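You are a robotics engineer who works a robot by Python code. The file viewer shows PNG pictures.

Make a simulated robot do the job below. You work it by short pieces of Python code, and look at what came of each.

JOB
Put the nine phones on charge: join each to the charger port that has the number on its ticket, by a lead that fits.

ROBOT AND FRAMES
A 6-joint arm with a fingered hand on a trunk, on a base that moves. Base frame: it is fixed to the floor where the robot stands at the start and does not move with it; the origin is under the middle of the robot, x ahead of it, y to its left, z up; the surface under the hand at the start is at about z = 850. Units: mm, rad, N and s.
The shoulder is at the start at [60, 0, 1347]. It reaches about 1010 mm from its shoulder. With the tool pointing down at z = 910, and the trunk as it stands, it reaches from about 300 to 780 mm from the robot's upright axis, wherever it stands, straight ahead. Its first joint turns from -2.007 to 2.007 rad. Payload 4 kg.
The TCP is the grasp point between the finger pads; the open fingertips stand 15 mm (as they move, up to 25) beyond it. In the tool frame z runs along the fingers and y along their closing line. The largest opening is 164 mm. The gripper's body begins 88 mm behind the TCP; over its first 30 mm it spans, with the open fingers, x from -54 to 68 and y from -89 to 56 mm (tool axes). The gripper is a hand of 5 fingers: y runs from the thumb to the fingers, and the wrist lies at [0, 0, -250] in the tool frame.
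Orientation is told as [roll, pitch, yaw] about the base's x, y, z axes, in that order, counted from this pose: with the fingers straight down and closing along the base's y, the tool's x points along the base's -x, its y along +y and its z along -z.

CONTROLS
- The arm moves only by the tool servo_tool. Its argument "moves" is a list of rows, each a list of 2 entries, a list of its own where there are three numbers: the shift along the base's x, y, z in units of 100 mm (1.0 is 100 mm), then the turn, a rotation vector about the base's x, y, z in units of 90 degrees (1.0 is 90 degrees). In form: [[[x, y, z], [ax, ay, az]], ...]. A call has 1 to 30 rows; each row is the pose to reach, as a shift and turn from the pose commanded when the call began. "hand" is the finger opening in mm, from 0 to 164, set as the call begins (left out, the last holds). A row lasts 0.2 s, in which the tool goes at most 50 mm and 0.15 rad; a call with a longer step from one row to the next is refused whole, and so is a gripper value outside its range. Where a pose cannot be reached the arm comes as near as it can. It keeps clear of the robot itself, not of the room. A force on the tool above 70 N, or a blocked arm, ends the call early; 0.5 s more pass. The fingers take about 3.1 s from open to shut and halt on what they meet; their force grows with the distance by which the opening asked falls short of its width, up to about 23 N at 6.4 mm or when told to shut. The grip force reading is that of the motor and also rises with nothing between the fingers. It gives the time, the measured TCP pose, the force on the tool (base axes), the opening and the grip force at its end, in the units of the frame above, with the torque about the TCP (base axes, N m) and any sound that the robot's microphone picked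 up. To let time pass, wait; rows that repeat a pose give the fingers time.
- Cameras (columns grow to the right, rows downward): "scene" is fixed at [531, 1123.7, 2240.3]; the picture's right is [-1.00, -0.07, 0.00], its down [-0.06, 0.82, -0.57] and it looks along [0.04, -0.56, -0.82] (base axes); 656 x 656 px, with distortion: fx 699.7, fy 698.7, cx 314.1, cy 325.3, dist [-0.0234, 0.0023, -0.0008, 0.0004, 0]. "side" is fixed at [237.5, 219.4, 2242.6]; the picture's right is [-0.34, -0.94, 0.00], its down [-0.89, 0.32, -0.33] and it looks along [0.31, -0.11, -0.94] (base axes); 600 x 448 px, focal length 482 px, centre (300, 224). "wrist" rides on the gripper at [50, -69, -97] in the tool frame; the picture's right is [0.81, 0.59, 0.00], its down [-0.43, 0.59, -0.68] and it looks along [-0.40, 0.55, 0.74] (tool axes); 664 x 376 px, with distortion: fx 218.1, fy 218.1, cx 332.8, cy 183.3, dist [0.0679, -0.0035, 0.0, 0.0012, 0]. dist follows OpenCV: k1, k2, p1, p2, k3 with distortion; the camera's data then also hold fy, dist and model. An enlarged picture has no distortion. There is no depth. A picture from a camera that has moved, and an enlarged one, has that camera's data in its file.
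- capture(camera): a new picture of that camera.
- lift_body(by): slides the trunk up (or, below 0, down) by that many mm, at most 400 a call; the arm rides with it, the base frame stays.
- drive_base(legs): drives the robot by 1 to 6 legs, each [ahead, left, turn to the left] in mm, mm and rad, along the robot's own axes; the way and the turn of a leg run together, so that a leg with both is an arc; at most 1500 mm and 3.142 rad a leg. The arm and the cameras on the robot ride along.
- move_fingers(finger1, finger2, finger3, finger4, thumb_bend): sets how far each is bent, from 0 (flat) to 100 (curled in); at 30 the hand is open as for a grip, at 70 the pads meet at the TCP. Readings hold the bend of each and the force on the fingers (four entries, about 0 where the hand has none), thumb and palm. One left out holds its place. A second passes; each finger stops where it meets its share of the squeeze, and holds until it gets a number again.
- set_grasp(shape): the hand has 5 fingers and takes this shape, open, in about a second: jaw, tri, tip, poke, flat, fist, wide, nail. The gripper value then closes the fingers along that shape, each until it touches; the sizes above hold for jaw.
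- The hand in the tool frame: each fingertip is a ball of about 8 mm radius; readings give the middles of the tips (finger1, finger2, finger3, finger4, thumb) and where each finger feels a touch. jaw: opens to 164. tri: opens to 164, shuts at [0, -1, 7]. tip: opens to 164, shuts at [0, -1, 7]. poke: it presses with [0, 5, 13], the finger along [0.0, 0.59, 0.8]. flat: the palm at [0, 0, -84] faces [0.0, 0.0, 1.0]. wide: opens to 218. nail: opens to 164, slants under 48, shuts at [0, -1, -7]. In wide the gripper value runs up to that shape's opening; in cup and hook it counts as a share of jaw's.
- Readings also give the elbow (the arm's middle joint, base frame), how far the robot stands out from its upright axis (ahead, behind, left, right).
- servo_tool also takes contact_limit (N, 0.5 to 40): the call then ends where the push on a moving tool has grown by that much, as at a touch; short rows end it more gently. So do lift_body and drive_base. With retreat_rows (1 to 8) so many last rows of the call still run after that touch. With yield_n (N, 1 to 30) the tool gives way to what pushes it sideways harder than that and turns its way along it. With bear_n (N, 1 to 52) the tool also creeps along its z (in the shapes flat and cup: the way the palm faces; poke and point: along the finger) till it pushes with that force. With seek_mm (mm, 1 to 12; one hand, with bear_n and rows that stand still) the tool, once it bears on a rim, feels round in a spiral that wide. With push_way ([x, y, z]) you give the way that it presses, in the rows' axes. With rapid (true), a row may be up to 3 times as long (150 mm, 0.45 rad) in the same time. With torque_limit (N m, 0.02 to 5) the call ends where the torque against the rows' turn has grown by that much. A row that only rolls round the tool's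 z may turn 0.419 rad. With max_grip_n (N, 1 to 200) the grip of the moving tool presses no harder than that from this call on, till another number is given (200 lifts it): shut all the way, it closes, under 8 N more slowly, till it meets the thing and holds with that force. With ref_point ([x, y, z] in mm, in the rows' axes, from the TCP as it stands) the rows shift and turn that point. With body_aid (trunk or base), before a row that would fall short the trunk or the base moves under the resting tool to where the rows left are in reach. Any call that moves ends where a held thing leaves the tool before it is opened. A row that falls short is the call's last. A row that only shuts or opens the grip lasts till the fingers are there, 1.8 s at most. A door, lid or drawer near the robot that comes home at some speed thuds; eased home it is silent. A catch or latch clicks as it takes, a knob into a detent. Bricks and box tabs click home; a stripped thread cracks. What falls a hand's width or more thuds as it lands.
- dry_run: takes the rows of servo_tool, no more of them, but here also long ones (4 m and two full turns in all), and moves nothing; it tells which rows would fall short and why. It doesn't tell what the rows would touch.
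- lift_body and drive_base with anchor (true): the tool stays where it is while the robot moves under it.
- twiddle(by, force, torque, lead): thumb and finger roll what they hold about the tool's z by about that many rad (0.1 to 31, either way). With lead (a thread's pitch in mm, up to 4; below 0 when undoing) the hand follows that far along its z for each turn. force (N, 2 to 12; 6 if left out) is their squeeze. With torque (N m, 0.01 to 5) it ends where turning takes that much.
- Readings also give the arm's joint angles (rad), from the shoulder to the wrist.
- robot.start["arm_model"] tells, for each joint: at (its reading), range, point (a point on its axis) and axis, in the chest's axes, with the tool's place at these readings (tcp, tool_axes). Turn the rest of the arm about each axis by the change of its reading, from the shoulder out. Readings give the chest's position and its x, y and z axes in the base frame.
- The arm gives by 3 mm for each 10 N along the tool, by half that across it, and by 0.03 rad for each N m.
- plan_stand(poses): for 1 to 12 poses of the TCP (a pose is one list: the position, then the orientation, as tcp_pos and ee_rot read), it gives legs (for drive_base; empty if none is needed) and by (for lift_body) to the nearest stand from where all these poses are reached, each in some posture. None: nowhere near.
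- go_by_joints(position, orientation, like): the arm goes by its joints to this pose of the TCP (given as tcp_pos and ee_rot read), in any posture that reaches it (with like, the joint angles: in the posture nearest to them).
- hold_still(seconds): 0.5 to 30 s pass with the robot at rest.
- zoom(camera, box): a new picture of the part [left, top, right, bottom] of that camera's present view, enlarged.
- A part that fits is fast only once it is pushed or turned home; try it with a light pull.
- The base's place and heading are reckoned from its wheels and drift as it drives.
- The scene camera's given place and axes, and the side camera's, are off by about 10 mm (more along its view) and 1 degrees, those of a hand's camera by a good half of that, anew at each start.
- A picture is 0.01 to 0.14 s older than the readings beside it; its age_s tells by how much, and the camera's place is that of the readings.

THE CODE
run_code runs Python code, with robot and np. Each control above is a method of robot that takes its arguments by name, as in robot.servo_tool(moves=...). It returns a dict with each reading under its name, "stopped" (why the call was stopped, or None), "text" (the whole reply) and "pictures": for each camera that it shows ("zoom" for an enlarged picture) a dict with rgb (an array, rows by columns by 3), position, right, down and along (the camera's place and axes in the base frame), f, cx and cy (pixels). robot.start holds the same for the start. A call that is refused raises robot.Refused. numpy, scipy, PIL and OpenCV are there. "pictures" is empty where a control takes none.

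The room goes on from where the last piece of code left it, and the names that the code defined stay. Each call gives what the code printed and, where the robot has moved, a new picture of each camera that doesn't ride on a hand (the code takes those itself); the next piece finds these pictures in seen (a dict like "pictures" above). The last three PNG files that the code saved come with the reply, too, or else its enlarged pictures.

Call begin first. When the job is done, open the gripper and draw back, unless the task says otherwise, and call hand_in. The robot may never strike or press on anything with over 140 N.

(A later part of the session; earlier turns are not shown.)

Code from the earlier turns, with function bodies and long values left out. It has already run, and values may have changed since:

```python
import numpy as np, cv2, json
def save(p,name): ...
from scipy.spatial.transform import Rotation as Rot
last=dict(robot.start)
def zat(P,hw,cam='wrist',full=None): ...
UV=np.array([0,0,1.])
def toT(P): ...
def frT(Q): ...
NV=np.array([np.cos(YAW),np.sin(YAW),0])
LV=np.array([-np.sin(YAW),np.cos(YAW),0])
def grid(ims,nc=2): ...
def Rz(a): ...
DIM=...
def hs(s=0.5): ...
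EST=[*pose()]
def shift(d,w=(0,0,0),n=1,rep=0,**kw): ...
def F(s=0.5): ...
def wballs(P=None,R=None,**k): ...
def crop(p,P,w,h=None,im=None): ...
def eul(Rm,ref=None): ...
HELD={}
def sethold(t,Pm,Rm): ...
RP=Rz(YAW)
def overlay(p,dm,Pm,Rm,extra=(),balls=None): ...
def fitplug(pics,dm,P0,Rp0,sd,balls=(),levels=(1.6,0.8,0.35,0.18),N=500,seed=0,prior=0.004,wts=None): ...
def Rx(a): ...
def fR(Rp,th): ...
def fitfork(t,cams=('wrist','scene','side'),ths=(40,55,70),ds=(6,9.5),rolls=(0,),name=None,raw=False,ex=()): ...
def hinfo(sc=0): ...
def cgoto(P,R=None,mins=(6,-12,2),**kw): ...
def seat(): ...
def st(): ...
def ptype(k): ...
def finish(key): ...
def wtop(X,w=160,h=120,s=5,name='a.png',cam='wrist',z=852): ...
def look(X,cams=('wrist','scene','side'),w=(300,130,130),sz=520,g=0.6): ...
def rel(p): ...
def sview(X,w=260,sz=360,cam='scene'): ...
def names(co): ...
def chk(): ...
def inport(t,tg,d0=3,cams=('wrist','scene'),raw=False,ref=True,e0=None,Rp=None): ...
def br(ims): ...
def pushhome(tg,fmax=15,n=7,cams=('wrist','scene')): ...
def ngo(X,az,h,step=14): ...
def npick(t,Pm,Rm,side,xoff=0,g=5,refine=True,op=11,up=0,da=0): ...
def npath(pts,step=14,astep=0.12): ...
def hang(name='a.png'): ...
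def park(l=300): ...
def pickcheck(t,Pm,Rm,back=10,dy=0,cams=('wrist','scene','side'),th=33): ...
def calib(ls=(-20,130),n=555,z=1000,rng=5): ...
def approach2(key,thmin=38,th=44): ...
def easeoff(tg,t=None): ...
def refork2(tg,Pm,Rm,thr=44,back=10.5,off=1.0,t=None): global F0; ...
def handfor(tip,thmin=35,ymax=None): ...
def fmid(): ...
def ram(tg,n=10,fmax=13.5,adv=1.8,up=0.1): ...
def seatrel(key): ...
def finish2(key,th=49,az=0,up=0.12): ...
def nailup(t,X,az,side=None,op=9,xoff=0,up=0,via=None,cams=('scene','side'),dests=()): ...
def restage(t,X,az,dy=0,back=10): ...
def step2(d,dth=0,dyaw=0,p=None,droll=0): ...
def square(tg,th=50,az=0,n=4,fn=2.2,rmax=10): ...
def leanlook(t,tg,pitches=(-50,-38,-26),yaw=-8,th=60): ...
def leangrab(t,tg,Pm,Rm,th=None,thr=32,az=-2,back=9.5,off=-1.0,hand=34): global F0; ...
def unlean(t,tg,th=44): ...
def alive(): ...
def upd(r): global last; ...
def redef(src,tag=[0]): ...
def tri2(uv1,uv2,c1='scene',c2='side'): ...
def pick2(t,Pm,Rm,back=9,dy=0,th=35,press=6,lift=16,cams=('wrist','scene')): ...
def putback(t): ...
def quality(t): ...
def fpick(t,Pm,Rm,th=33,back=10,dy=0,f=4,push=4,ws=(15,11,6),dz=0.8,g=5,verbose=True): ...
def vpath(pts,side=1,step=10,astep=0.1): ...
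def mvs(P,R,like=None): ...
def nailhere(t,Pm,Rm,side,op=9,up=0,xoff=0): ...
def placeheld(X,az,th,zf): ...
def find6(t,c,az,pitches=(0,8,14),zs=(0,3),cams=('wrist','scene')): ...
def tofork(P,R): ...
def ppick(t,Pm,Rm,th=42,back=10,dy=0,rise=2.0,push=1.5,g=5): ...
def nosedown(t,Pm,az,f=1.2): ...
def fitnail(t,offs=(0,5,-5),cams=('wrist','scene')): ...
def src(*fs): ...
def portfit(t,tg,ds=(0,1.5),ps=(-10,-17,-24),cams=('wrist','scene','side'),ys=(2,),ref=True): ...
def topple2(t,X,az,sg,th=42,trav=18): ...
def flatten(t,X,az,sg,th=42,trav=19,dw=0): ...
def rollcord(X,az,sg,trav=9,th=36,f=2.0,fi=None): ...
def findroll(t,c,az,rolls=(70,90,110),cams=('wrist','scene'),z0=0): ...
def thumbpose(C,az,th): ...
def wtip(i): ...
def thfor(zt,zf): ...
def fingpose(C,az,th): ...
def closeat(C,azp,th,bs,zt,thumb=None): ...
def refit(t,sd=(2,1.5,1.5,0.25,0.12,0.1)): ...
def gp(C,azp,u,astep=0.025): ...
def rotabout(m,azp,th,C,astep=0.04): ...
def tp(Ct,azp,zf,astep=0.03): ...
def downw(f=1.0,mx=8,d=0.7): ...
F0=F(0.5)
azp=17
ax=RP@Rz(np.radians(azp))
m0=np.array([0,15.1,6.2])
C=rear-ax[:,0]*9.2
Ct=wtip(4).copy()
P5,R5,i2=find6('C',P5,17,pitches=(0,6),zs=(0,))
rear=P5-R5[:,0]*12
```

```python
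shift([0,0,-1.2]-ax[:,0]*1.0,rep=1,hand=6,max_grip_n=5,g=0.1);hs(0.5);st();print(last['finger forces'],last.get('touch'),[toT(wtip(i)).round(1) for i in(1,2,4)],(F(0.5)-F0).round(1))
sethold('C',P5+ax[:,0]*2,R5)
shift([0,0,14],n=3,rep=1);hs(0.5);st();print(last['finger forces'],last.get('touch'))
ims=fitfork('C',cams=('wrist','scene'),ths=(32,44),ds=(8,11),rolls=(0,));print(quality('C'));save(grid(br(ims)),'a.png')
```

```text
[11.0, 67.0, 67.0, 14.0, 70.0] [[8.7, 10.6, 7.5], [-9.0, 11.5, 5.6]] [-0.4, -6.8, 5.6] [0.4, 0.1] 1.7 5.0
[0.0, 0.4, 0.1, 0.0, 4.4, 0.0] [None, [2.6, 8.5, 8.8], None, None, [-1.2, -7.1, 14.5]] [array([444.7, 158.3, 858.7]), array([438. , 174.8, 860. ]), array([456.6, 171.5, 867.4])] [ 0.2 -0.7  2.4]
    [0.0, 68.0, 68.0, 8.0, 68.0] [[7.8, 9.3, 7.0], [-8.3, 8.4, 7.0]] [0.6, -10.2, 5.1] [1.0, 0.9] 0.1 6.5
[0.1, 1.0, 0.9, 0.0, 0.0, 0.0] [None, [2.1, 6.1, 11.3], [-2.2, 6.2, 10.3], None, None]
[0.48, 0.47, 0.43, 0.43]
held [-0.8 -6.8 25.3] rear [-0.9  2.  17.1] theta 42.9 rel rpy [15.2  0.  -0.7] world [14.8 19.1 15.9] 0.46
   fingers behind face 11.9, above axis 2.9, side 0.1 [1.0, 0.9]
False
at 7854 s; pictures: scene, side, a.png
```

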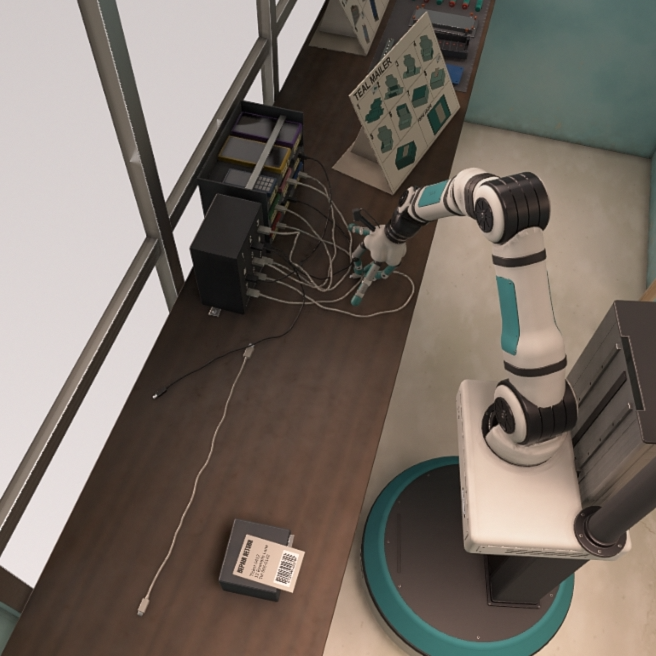

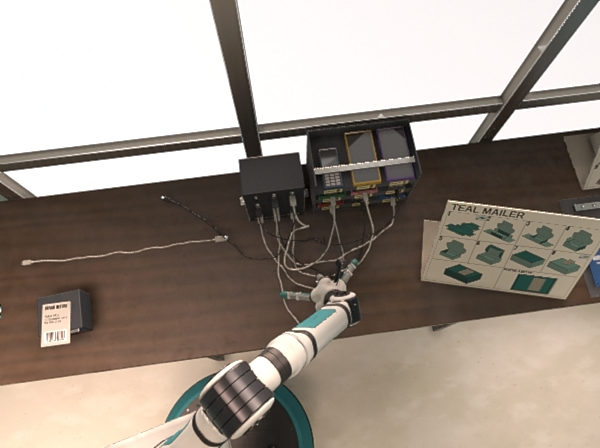

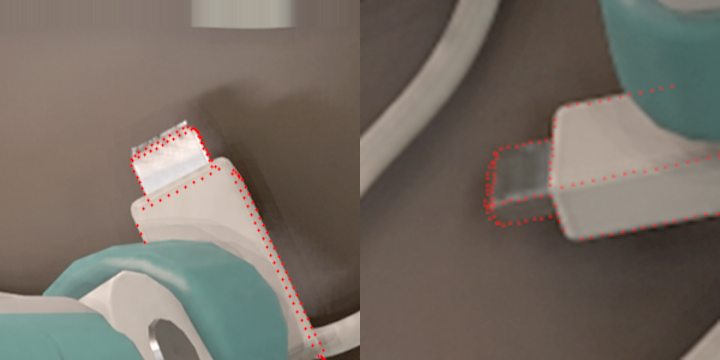

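```python
azp=16;ax=RP@Rz(np.radians(azp));m0=fmid()*[0,1,1]
C=frT([448,169,861.0])-ax[:,0]*11.7
rotabout(m0,azp,21,C+[0,0,9],0.04);F0=F(0.5);rotabout(m0,azp,21,C+[0,0,1],0.04)
for k in range(4):
    Fm=F(0.5)-F0;print(Fm.round(1),last['finger forces'][:5])
    if last['finger forces'][4]>0.4 or Fm[2]>1.2: break
    shift([0,0,-0.6],rep=1,g=0.1)
i1=wtop((455,168),70,70,8,name=None)
shift([0,0,0],rep=2,hand=1.5,max_grip_n=7,g=0.1);hs(0.5);st();print(last['finger forces'],last.get('touch'),[toT(wtip(i)).round(1) for i in(1,2,4)],(F(0.5)-F0).round(1))
i2=wtop((455,168),70,70,8,name=None);save(np.hstack([i1,i2]),'b.png')
P5,R5,i2=find6('C',frT([459,172,855.5]),16,pitches=(4,10),zs=(0,));rear=P5-R5[:,0]*12;print(toT(rear).round(1));sethold('C',P5,R5);hinfo();seat()
save(np.hstack(i2),'a.png')
```

```text
[ 0.2 -0.3  0.4] [0.1, 2.5, 2.5, 0.0, 0.0]
[ 0.6 -0.1  1.3] [0.1, 2.9, 2.4, 0.0, 0.8]
    [16.0, 69.0, 69.0, 21.0, 70.0] [[6.3, 5.3, 7.4], [-6.4, 5.5, 7.6]] [-0.3, -3.6, 7.4] [0.0, 0.0] 6.5 0.1
[0.0, 0.0, 0.0, 0.1, 0.0, 0.0] None [array([441.7, 160.8, 862.3]), array([438.1, 172.9, 862. ]), array([447.9, 169.4, 865.5])] [-1.3 -0.6  2.9]
find6 [457.4 172.1 852.7] [-1.5  4.5 15. ] 0.48 [0.49, 0.48] neck end z 4.3
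[445.8 169.  853.7]
held [-0.3 -8.2 22.8] rear [-0.5  2.6 17.7] theta 25.6 rel rpy [-1.4 -0.  -1. ] world [-1.5  4.5 15. ] 0
   fingers behind face 6.9, above axis 7.9, side 0.8 [0.1, 0.0]
at 7862 s; pictures: scene, side, b.png, a.png
```

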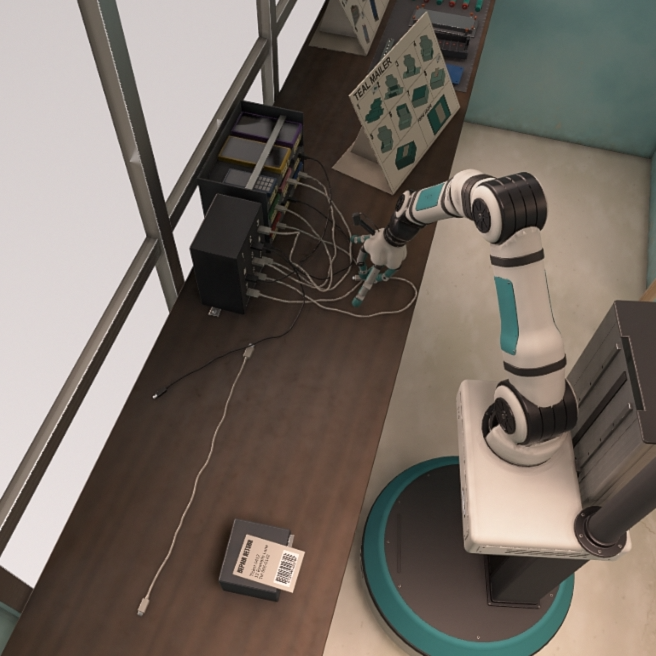

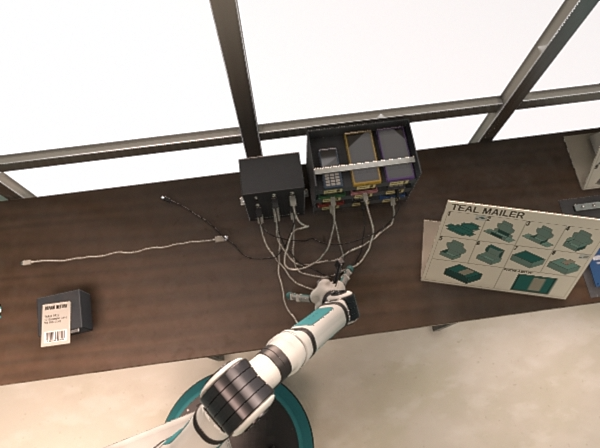

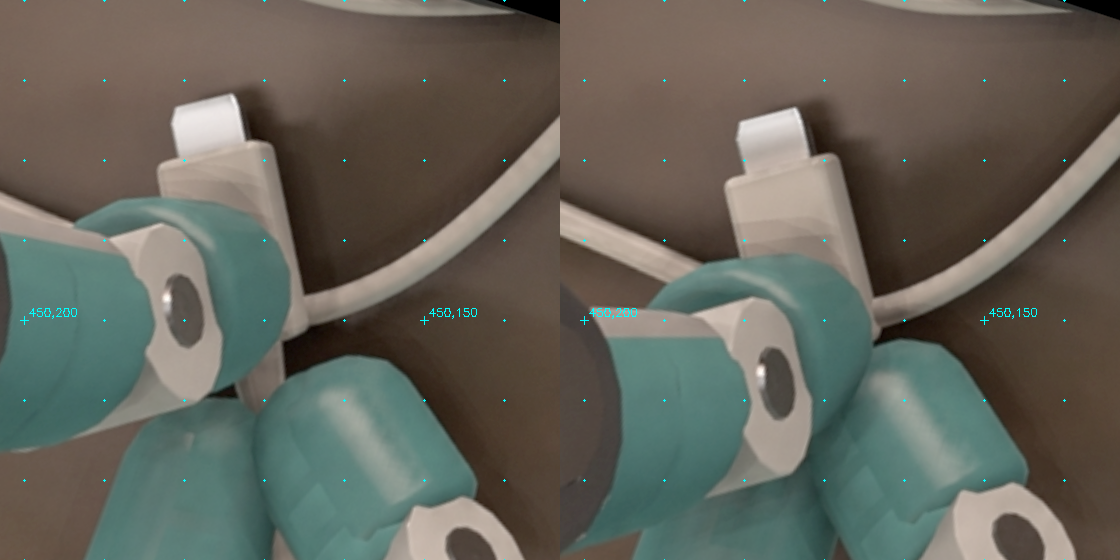

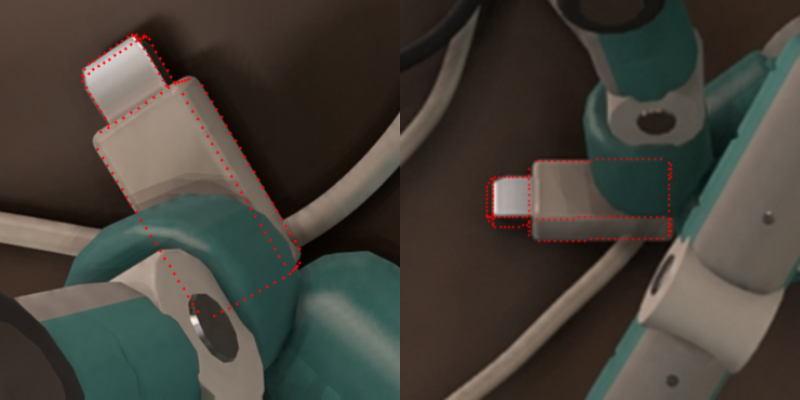

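```python
HELD.clear();shift([0,0,3],rep=1,max_grip_n=5,g=0.3);shift([0,0,17],n=3,rep=1);shift([0,0,0],rep=1,hand=21);hs(0.5)
r=upd(robot.move_fingers(finger2=65.3,finger3=65.3,thumb_bend=70.3));hs(3.0);st()
P,R=fingpose(frT([428,163,878]),10,29);cgoto(P,R,step=4);hs(0.5)
P4,R4,ims=findroll('C',frT([458,167,860]),9,rolls=(35,55),z0=3.3);rear=P4-R4[:,0]*12;print(toT(rear).round(1))
save(np.hstack(ims),'a.png');wtop((455,165),70,70,8,name='b.png');
```

```text
[0.0, 65.0, 64.0, 0.0, 69.0] [[10.3, 14.3, 5.6], [-11.1, 15.0, 6.8]] [-0.1, -7.6, 4.9] [0.0, 0.0] 0.0 101.1
findroll [449.5 169.1 860.9] [ 44.4 -11.7   9.8] [0.44, 0.44]
[437.9 167.1 858.4]
at 7871 s; pictures: scene, side, a.png, b.png
```

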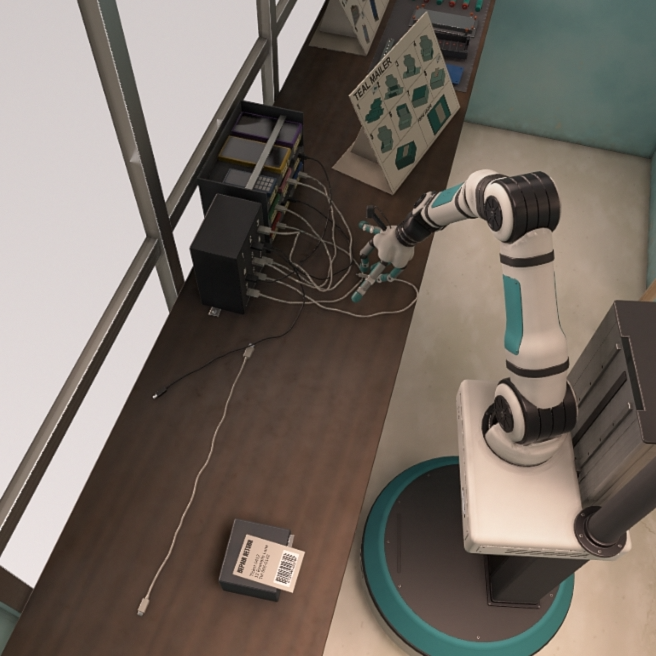

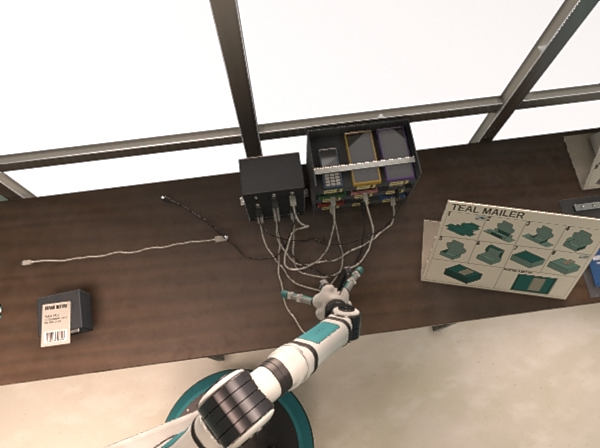

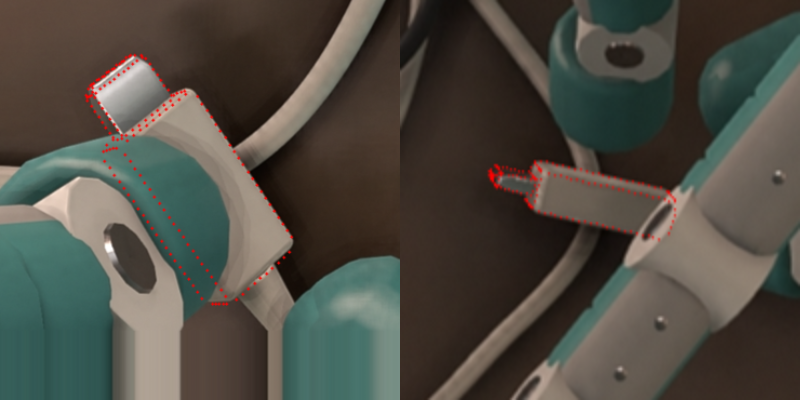

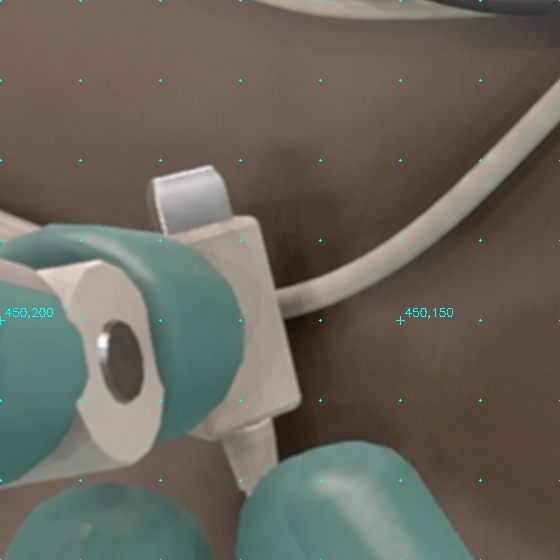

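```python
azp=10;ax=RP@Rz(np.radians(azp));m0=np.array([0,14.8,6.2])
C=rear-ax[:,0]*11;C[2]=874;rotabout(m0,azp,41,C,0.06);C[2]=861.5;rotabout(m0,azp,41,C,0.06)
C=C+ax[:,0]*13.2;rotabout(m0,azp,41,C);hs(0.5);print(last['finger forces'])
P4,R4,ims=findroll('C',P4+ax[:,0]*8.5,9,rolls=(45,),z0=3.3);rear=P4-R4[:,0]*12;print(toT(rear).round(1),[toT(wtip(i)).round(1) for i in(1,2,4)])
save(np.hstack(ims),'a.png');wtop((455,168),70,70,8,name='b.png');
```

```text
[0.1, 0.2, 0.1, 0.0, 0.0, 0.0]
findroll [456.  168.7 861.1] [45.9 -9.9  6.7] [0.42]
[444.3 167.3 859. ] [array([441.7, 157.2, 862.4]), array([438.2, 178.3, 861.1]), array([457.6, 170.8, 875.6])]
at 7876 s; pictures: scene, side, a.png, b.png
```

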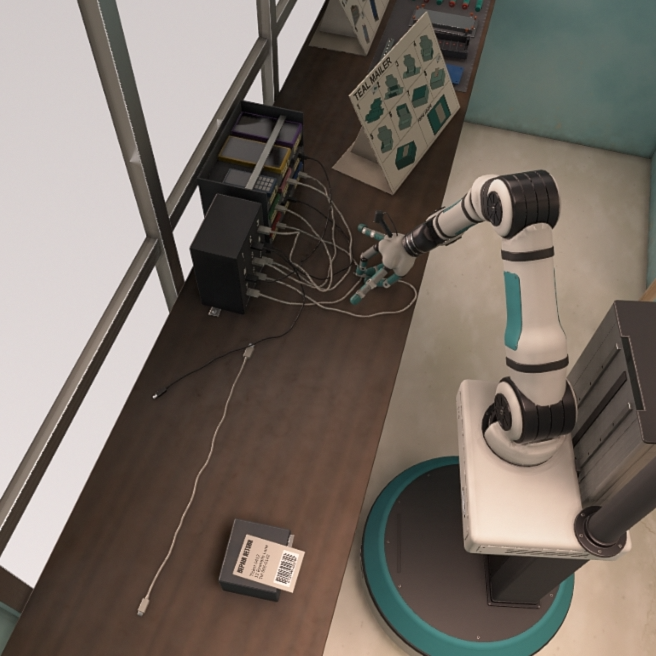

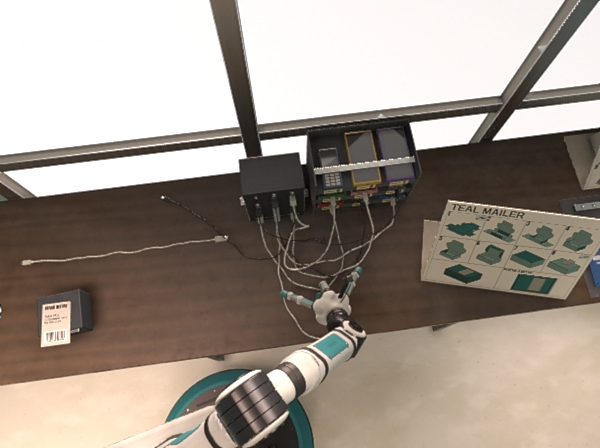

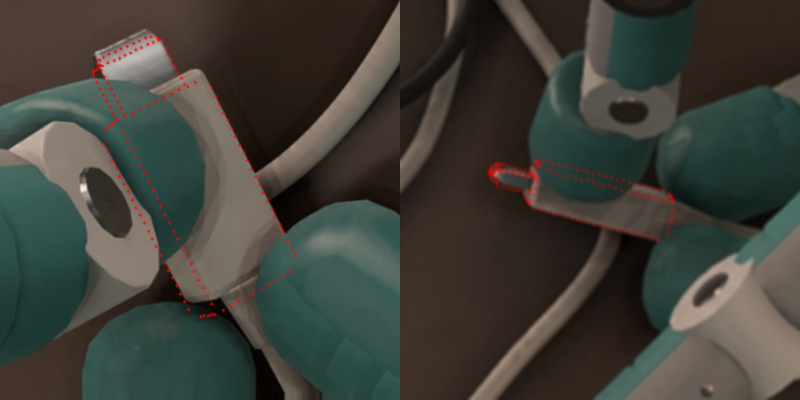

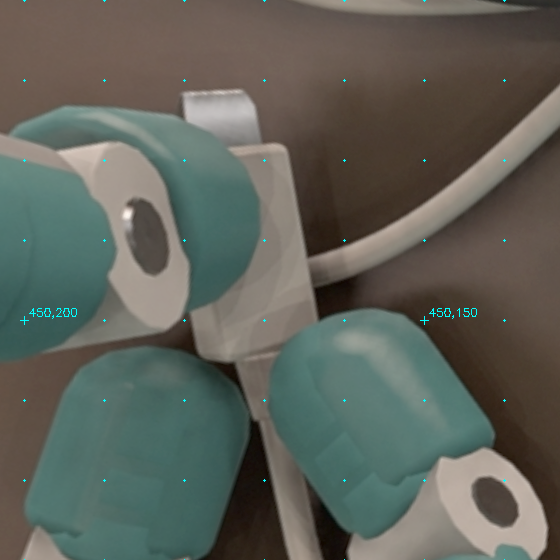

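```python
C=C+ax[:,0]*4.5;rotabout(m0,azp,41,C);C=C-ax[:,0]*2.3;C[2]=860.6;rotabout(m0,azp,41,C);F0=F(0.5)
P5,R5=P4+ax[:,0]*5,R4
def fit1(t,Pq,Rq,sd=(2,1.5,1.5,0.2,0.1,0.1),cams=('wrist','scene')):
    pics=[zat(Pq,45 if k!='wrist' else 64,k) for k in cams];bl=wballs()[:-2]
    res=[fitplug(pics,DIM[t],Pq+dp,Rq@Rot.from_euler('xyz',e,degrees=True).as_matrix(),sd,balls=bl,levels=(1.0,0.5,0.25),N=250,prior=0.002) for dp,e in((0,(0,0,0)),(np.array([0,0,-1.5]),(-12,4,0)))]
    P2,R2,sc,mu=max(res,key=lambda r:r[2]);rr=P2-R2[:,0]*DIM[t]['L']/2;e=eul(R2);Rf=RP@Rz(np.radians(e[2]))
    print('   plug',toT(P2).round(1),e.round(1),round(sc,2),'rear',toT(rr).round(1),'fing',(((wtip(1)+wtip(2))/2-rr)@Rf).round(1),'thumb',((wtip(4)-rr)@Rf).round(1),last['finger forces'][:5])
    return P2,R2,[cv2.resize(crop(p,P2,w,im=overlay(p,DIM[t],P2,R2)),(400,400)) for p,w in zip(pics,[370,200])]
ims=[]
for th,dl,az_ in ((35,0.8,11),(30,1.0,13)):
    C=C+ax[:,1]*dl;C[2]=860.2;rotabout(m0,az_,th,C,0.03);hs(0.5);P5,R5,i=fit1('C',P5,R5);ims+=i
save(grid(ims,2),'a.png');wtop((458,170),70,70,8,name='b.png');
```

```text
plug [463.6 167.2 859.6] [49.5  5.  -4.1] 0.42 rear [451.7 168.  860.7] fing [-9.1 -0.1 -1.3] thumb [ 8.6  4.7 12.2] [0.0, 0.3, 0.0, 0.0, 0.4]
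STOP stopped in row 2: the held thing left the tool; the commanded pose is now the measured one
   plug [464.5 166.3 858.6] [49.2 -1.2 -9.3] 0.49 rear [452.7 168.2 858.4] fing [-10.7  -0.    1. ] thumb [ 7.4  7.3 12.9] [0.0, 0.2, 0.0, 0.0, 0.4]
at 7884 s; pictures: scene, side, a.png, b.png
```

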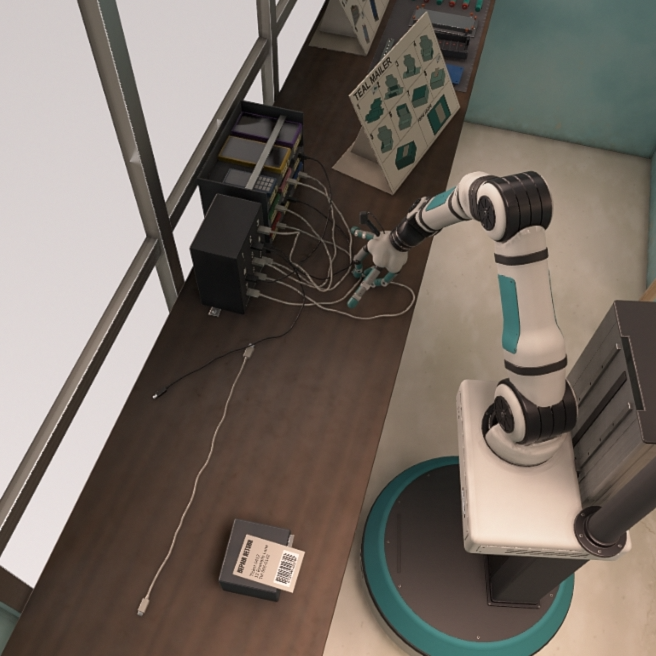

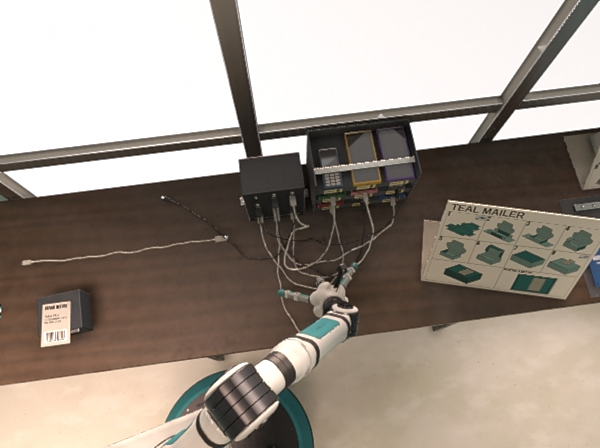

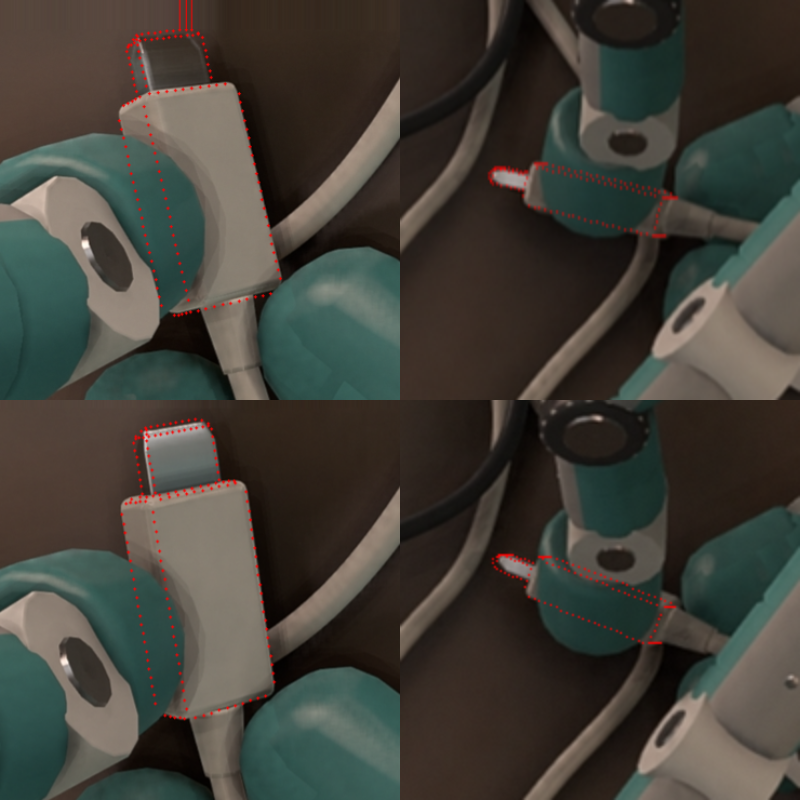

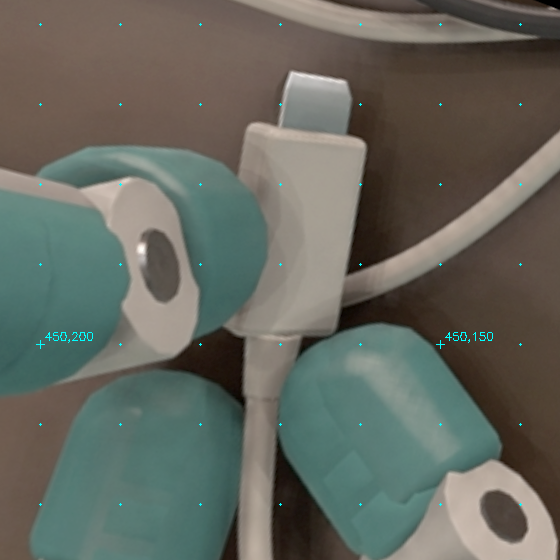

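```python
C=C-ax[:,0]*1.5;C[2]=866;rotabout(m0,8,38,C,0.05);hs(0.5);P5,R5,i=fit1('C',P5+[0,0,1.5],R5);ims=i
def thumbto(P5,R5,s,dl,zt,zf,azh=None):
    rr=P5-R5[:,0]*12;e=eul(R5);a=RP@Rz(np.radians(e[2]));Ct=rr+a[:,0]*s+a[:,1]*dl;Ct[2]=zt
    mt=np.array([0,-7.4,5.2]);d=mt-m0
    from scipy.optimize import brentq
    th=brentq(lambda th:(fR(RP,th)@d)[2]-(zt-zf),5,60);f=np.linalg.norm((fR(RP,th)@d)[:2])
    azh=e[2]+np.degrees(np.arcsin(dl/f)) if azh is None else azh
    rotabout(mt,azh,th,Ct,0.03);hs(0.5);return azh,th
print(thumbto(P5,R5,11.5,-2.2,879,868.5))
Pq=P5-(RP@Rz(np.radians(eul(R5)[2])))[:,0]*2.5
print(thumbto(Pq,R5,11.5,-1.0,873.3,862.8));P5,R5,i=fit1('C',Pq-[0,0,1],R5@Rx(-0.25));ims+=i
save(grid(ims,2),'a.png');wtop((458,170),70,70,8,name='b.png');
```

```text
plug [464.8 165.6 861. ] [53.5 -8.7 -3. ] 0.42 rear [452.9 166.2 859.1] fing [-12.5   2.7   6.1] thumb [ 4.9  6.  20.5] [0.0, 0.1, 0.0, 0.0, 0.0]
(np.float64(-9.405176908107254), 25.617152878707593)
(np.float64(-5.8823274538874255), 25.617152878707593)
   plug [462.9 163.9 856.5] [49.5  4.9 -7.6] 0.43 rear [451.1 165.5 857.6] fing [-8.7  0.4  4.5] thumb [11.1  2.3 15.4] [0.0, 0.1, 0.1, 0.0, 2.0]
at 7892 s; pictures: scene, side, a.png, b.png
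```

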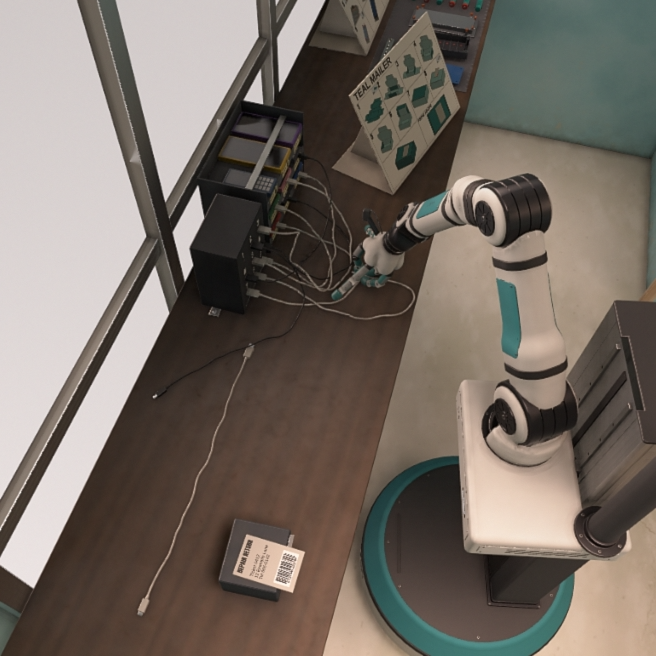

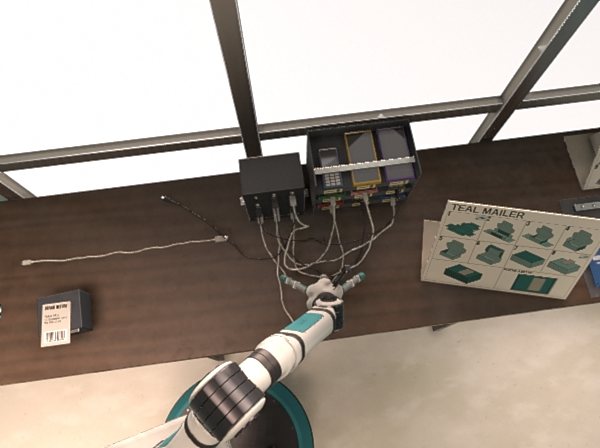

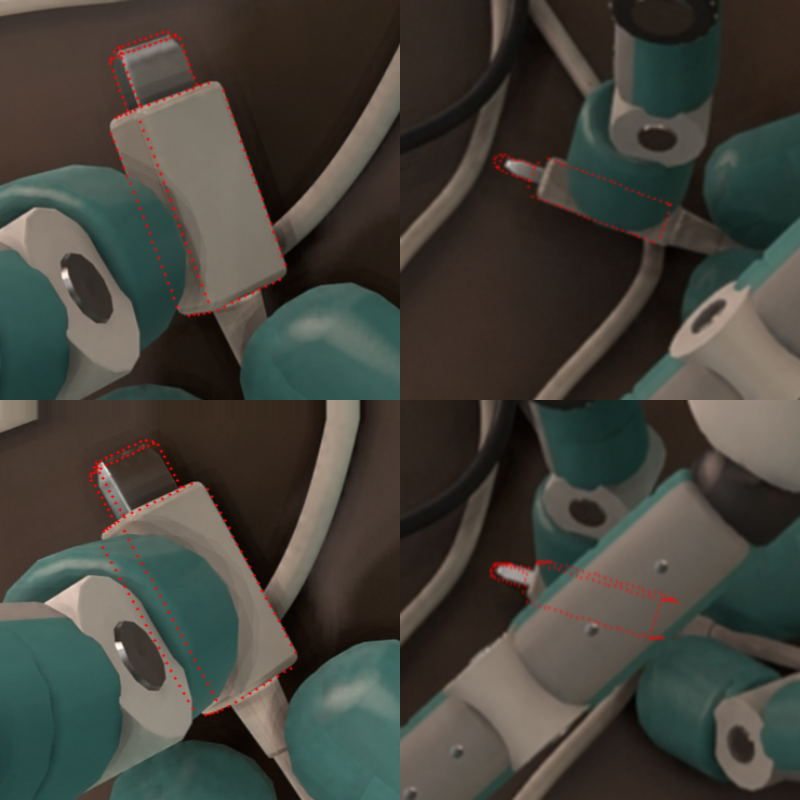

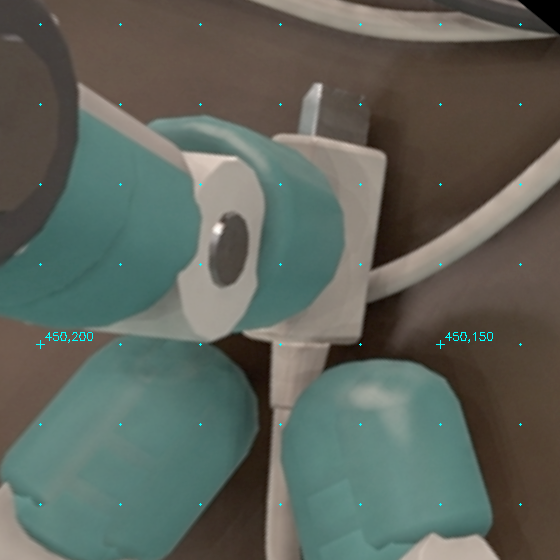

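```python
mt=np.array([0,-7.4,5.2]);Ct=EST[0]+EST[1]@mt;ims=[]
for k,(dl,dz,azh) in enumerate(((2.5,-0.3,-3),(2.2,-1.2,0),(1.5,-1.2,3))):
    Ct=Ct+LV*dl+UV*dz-NV*0.3;rotabout(mt,azh,25.6,Ct,0.03);hs(0.5);P5,R5,i=fit1('C',P5+LV*dl*0.7,R5@Rx(-0.2));ims+=i
save(grid(ims,2),'a.png');wtop((458,170),70,70,8,name='b.png');
```

```text
plug [464.  164.9 857. ] [48.7  7.9 -6.9] 0.49 rear [452.2 166.3 858.6] fing [-10.4   1.1   3.2] thumb [12.2  2.3 13.9] [0.0, 0.1, 0.1, 0.0, 2.1]
   plug [462.2 168.7 852.8] [19.3 12.7  4. ] 0.23 rear [450.5 167.9 855.4] fing [-8.5  2.6  5.1] thumb [12.2  1.  16.1] [0.0, 0.0, 0.0, 0.0, 0.1]
   plug [461.9 173.9 855.5] [13.9  2.3 19.8] 0.31 rear [450.6 169.8 856. ] fing [-8.9  3.7  3.9] thumb [11.3 -2.6 14.3] [0.1, 0.1, 0.3, 0.0, 0.2]
at 7898 s; pictures: scene, side, a.png, b.png
```

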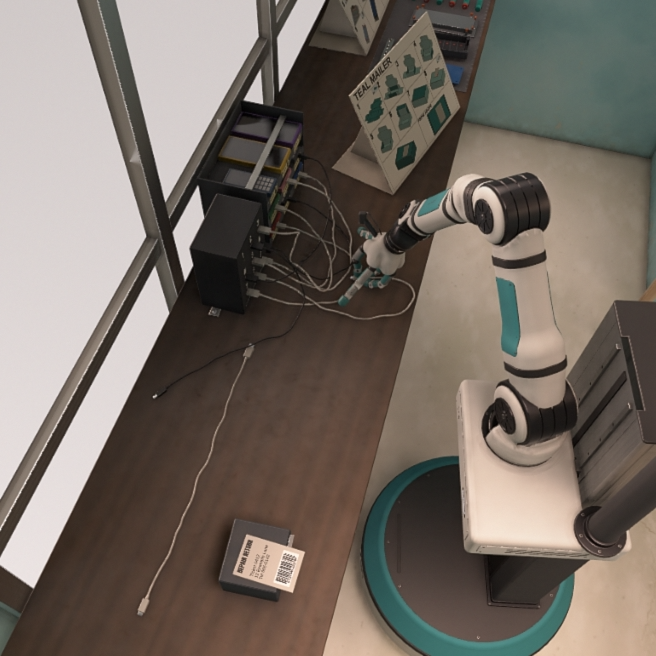

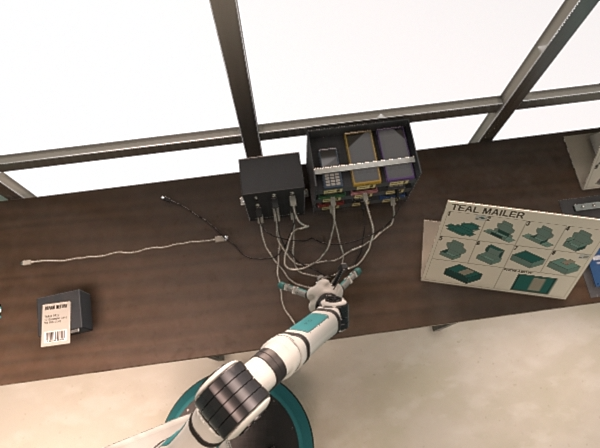

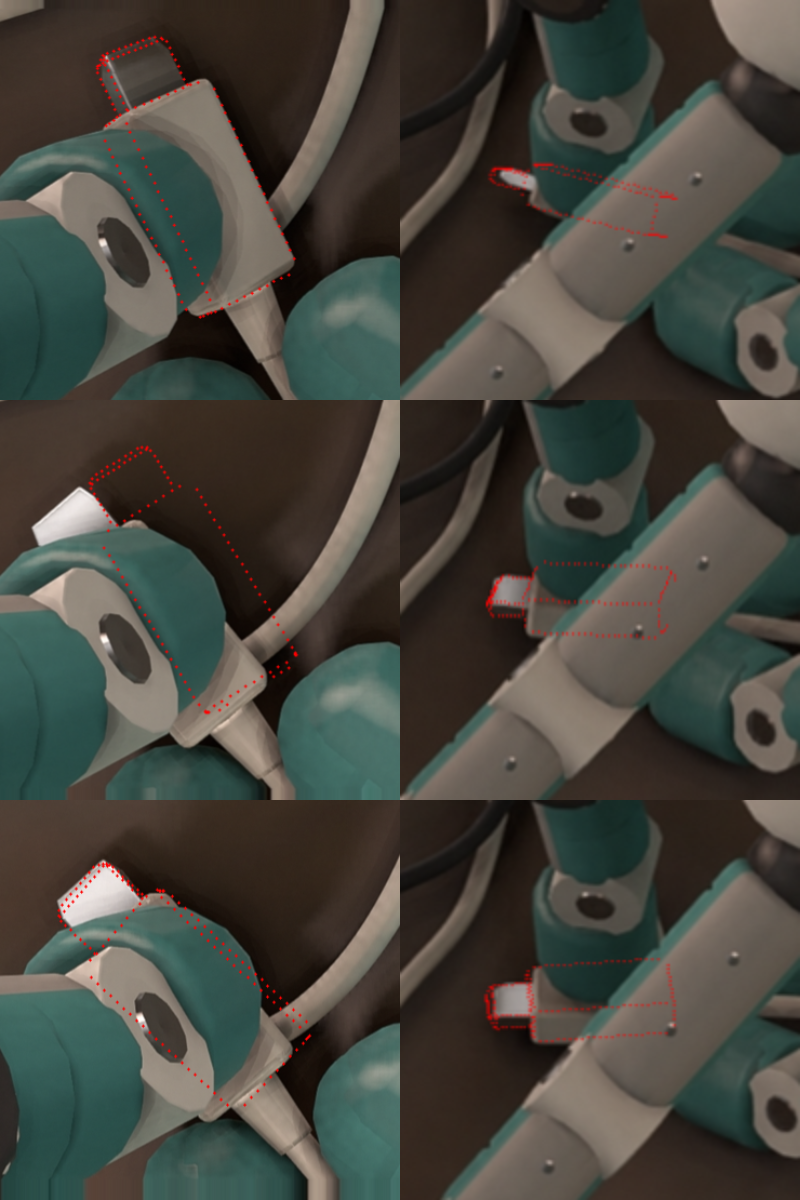

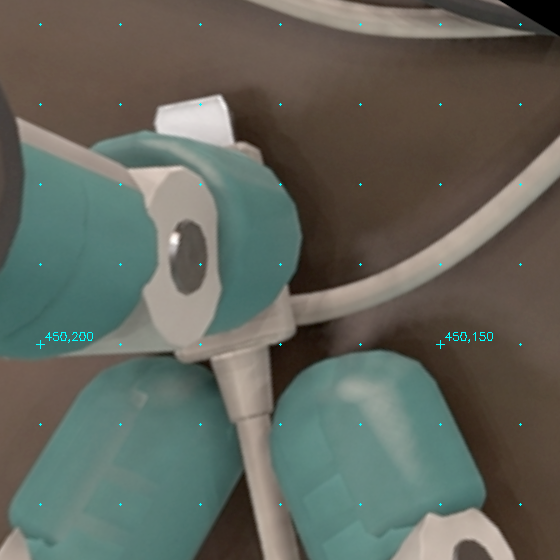

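```python
P5,R5,i=find6('C',frT([461,174,857]),12,pitches=(-3,4),zs=(0,));ims=i;P5,R5,i=fit1('C',P5,R5)
e=eul(R5);rear=P5-R5[:,0]*12;azp=e[2];ax=RP@Rz(np.radians(azp));m0=np.array([0,14.8,6.2])
C=rear-ax[:,0]*8.0;C[2]=859.8
rotabout(m0,azp,27.5,C,0.035);rotabout(m0,azp,23.5,C,0.025);hs(0.5);print((F(0.5)-F0).round(1));st()
P5,R5,i=fit1('C',P5,R5);ims+=i
save(grid(ims,2),'a.png');wtop((458,170),70,70,8,name='b.png');
```

```text
find6 [461.7 175.5 856.6] [11.9  5.6 14. ] 0.43 [0.45, 0.37] neck end z 8.5
   plug [461.8 175.5 856.5] [14.6  5.1 14.2] 0.45 rear [450.2 172.6 857.6] fing [-9.5 -0.   2.4] thumb [11.2 -4.2 12.8] [0.1, 0.1, 0.3, 0.0, 0.2]
[ 0.3 -0.7  0.2]
    [0.0, 65.0, 65.0, 0.0, 70.0] [[9.9, 14.8, 6.5], [-10.6, 15.0, 5.9]] [-0.3, -8.6, 6.7] [0.1, 0.2] 0.3 101.0
   plug [460.5 175.4 855.1] [18.9  3.5 12.8] 0.47 rear [448.8 172.8 855.8] fing [-6.9 -0.4  3.9] thumb [14.9  0.1 12.8] [0.1, 0.1, 0.2, 0.1, 0.1]
at 7902 s; pictures: scene, side, a.png, b.png
```

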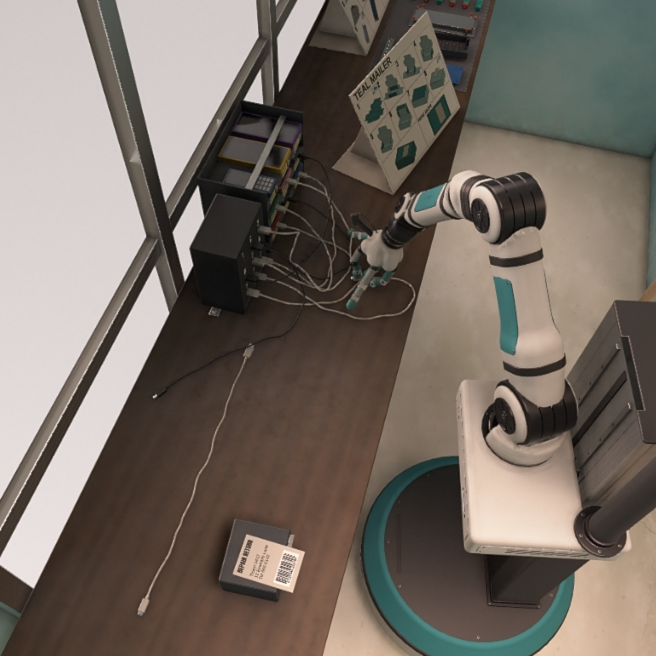

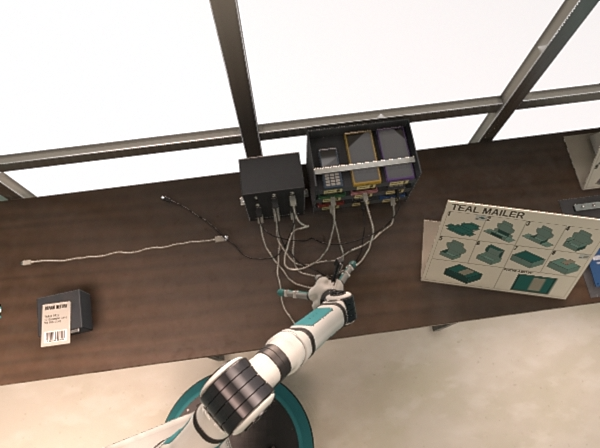

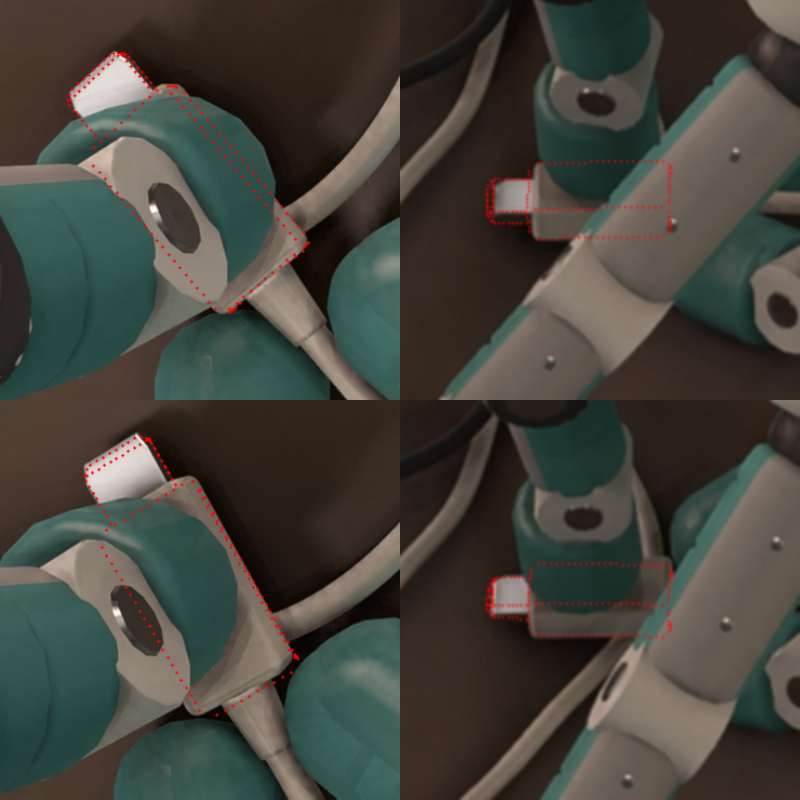

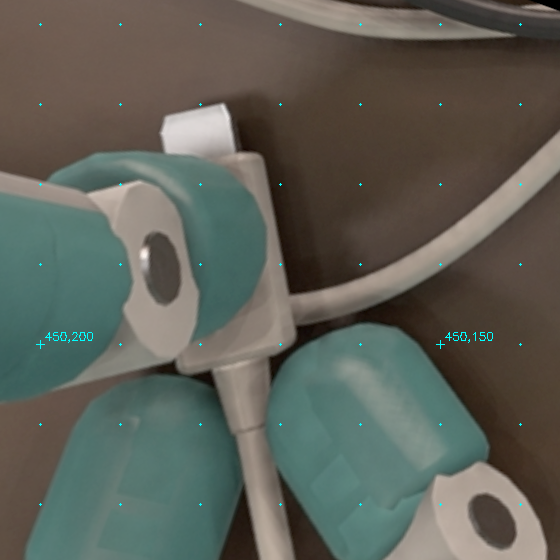

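```python
for k in range(4):
    shift([0,0,-0.6],rep=1,g=0.1);Fm=F(0.5)-F0;print(Fm.round(1),last['finger forces'][:5])
    if last['finger forces'][4]>0.45 or Fm[2]>1.3: break
P5,R5,ims=fit1('C',P5,R5@Rx(-0.15));st()
save(np.hstack(ims+look(P5,w=(420,220,220),sz=400)[:2]),'a.png');wtop((458,170),70,70,8,name='b.png');
```

```text
[ 0.  -0.7  0.3] [0.0, 0.1, 0.2, 0.0, 0.1]
[ 0.2 -0.8  2. ] [0.0, 1.7, 1.2, 0.0, 0.0]
   plug [461.1 175.1 855.3] [ 2.5  9.9 12.5] 0.53 rear [449.6 172.5 857.4] fing [-7.9 -0.2  1.7] thumb [14.   0.5 10.1] [0.0, 1.7, 1.2, 0.0, 0.0]
    [0.0, 65.0, 66.0, 0.0, 70.0] [[10.4, 15.3, 5.3], [-10.8, 14.4, 5.9]] [-0.3, -8.6, 6.7] [1.7, 1.2] 1.0 101.0
at 7905 s; pictures: scene, side, a.png, b.png
```

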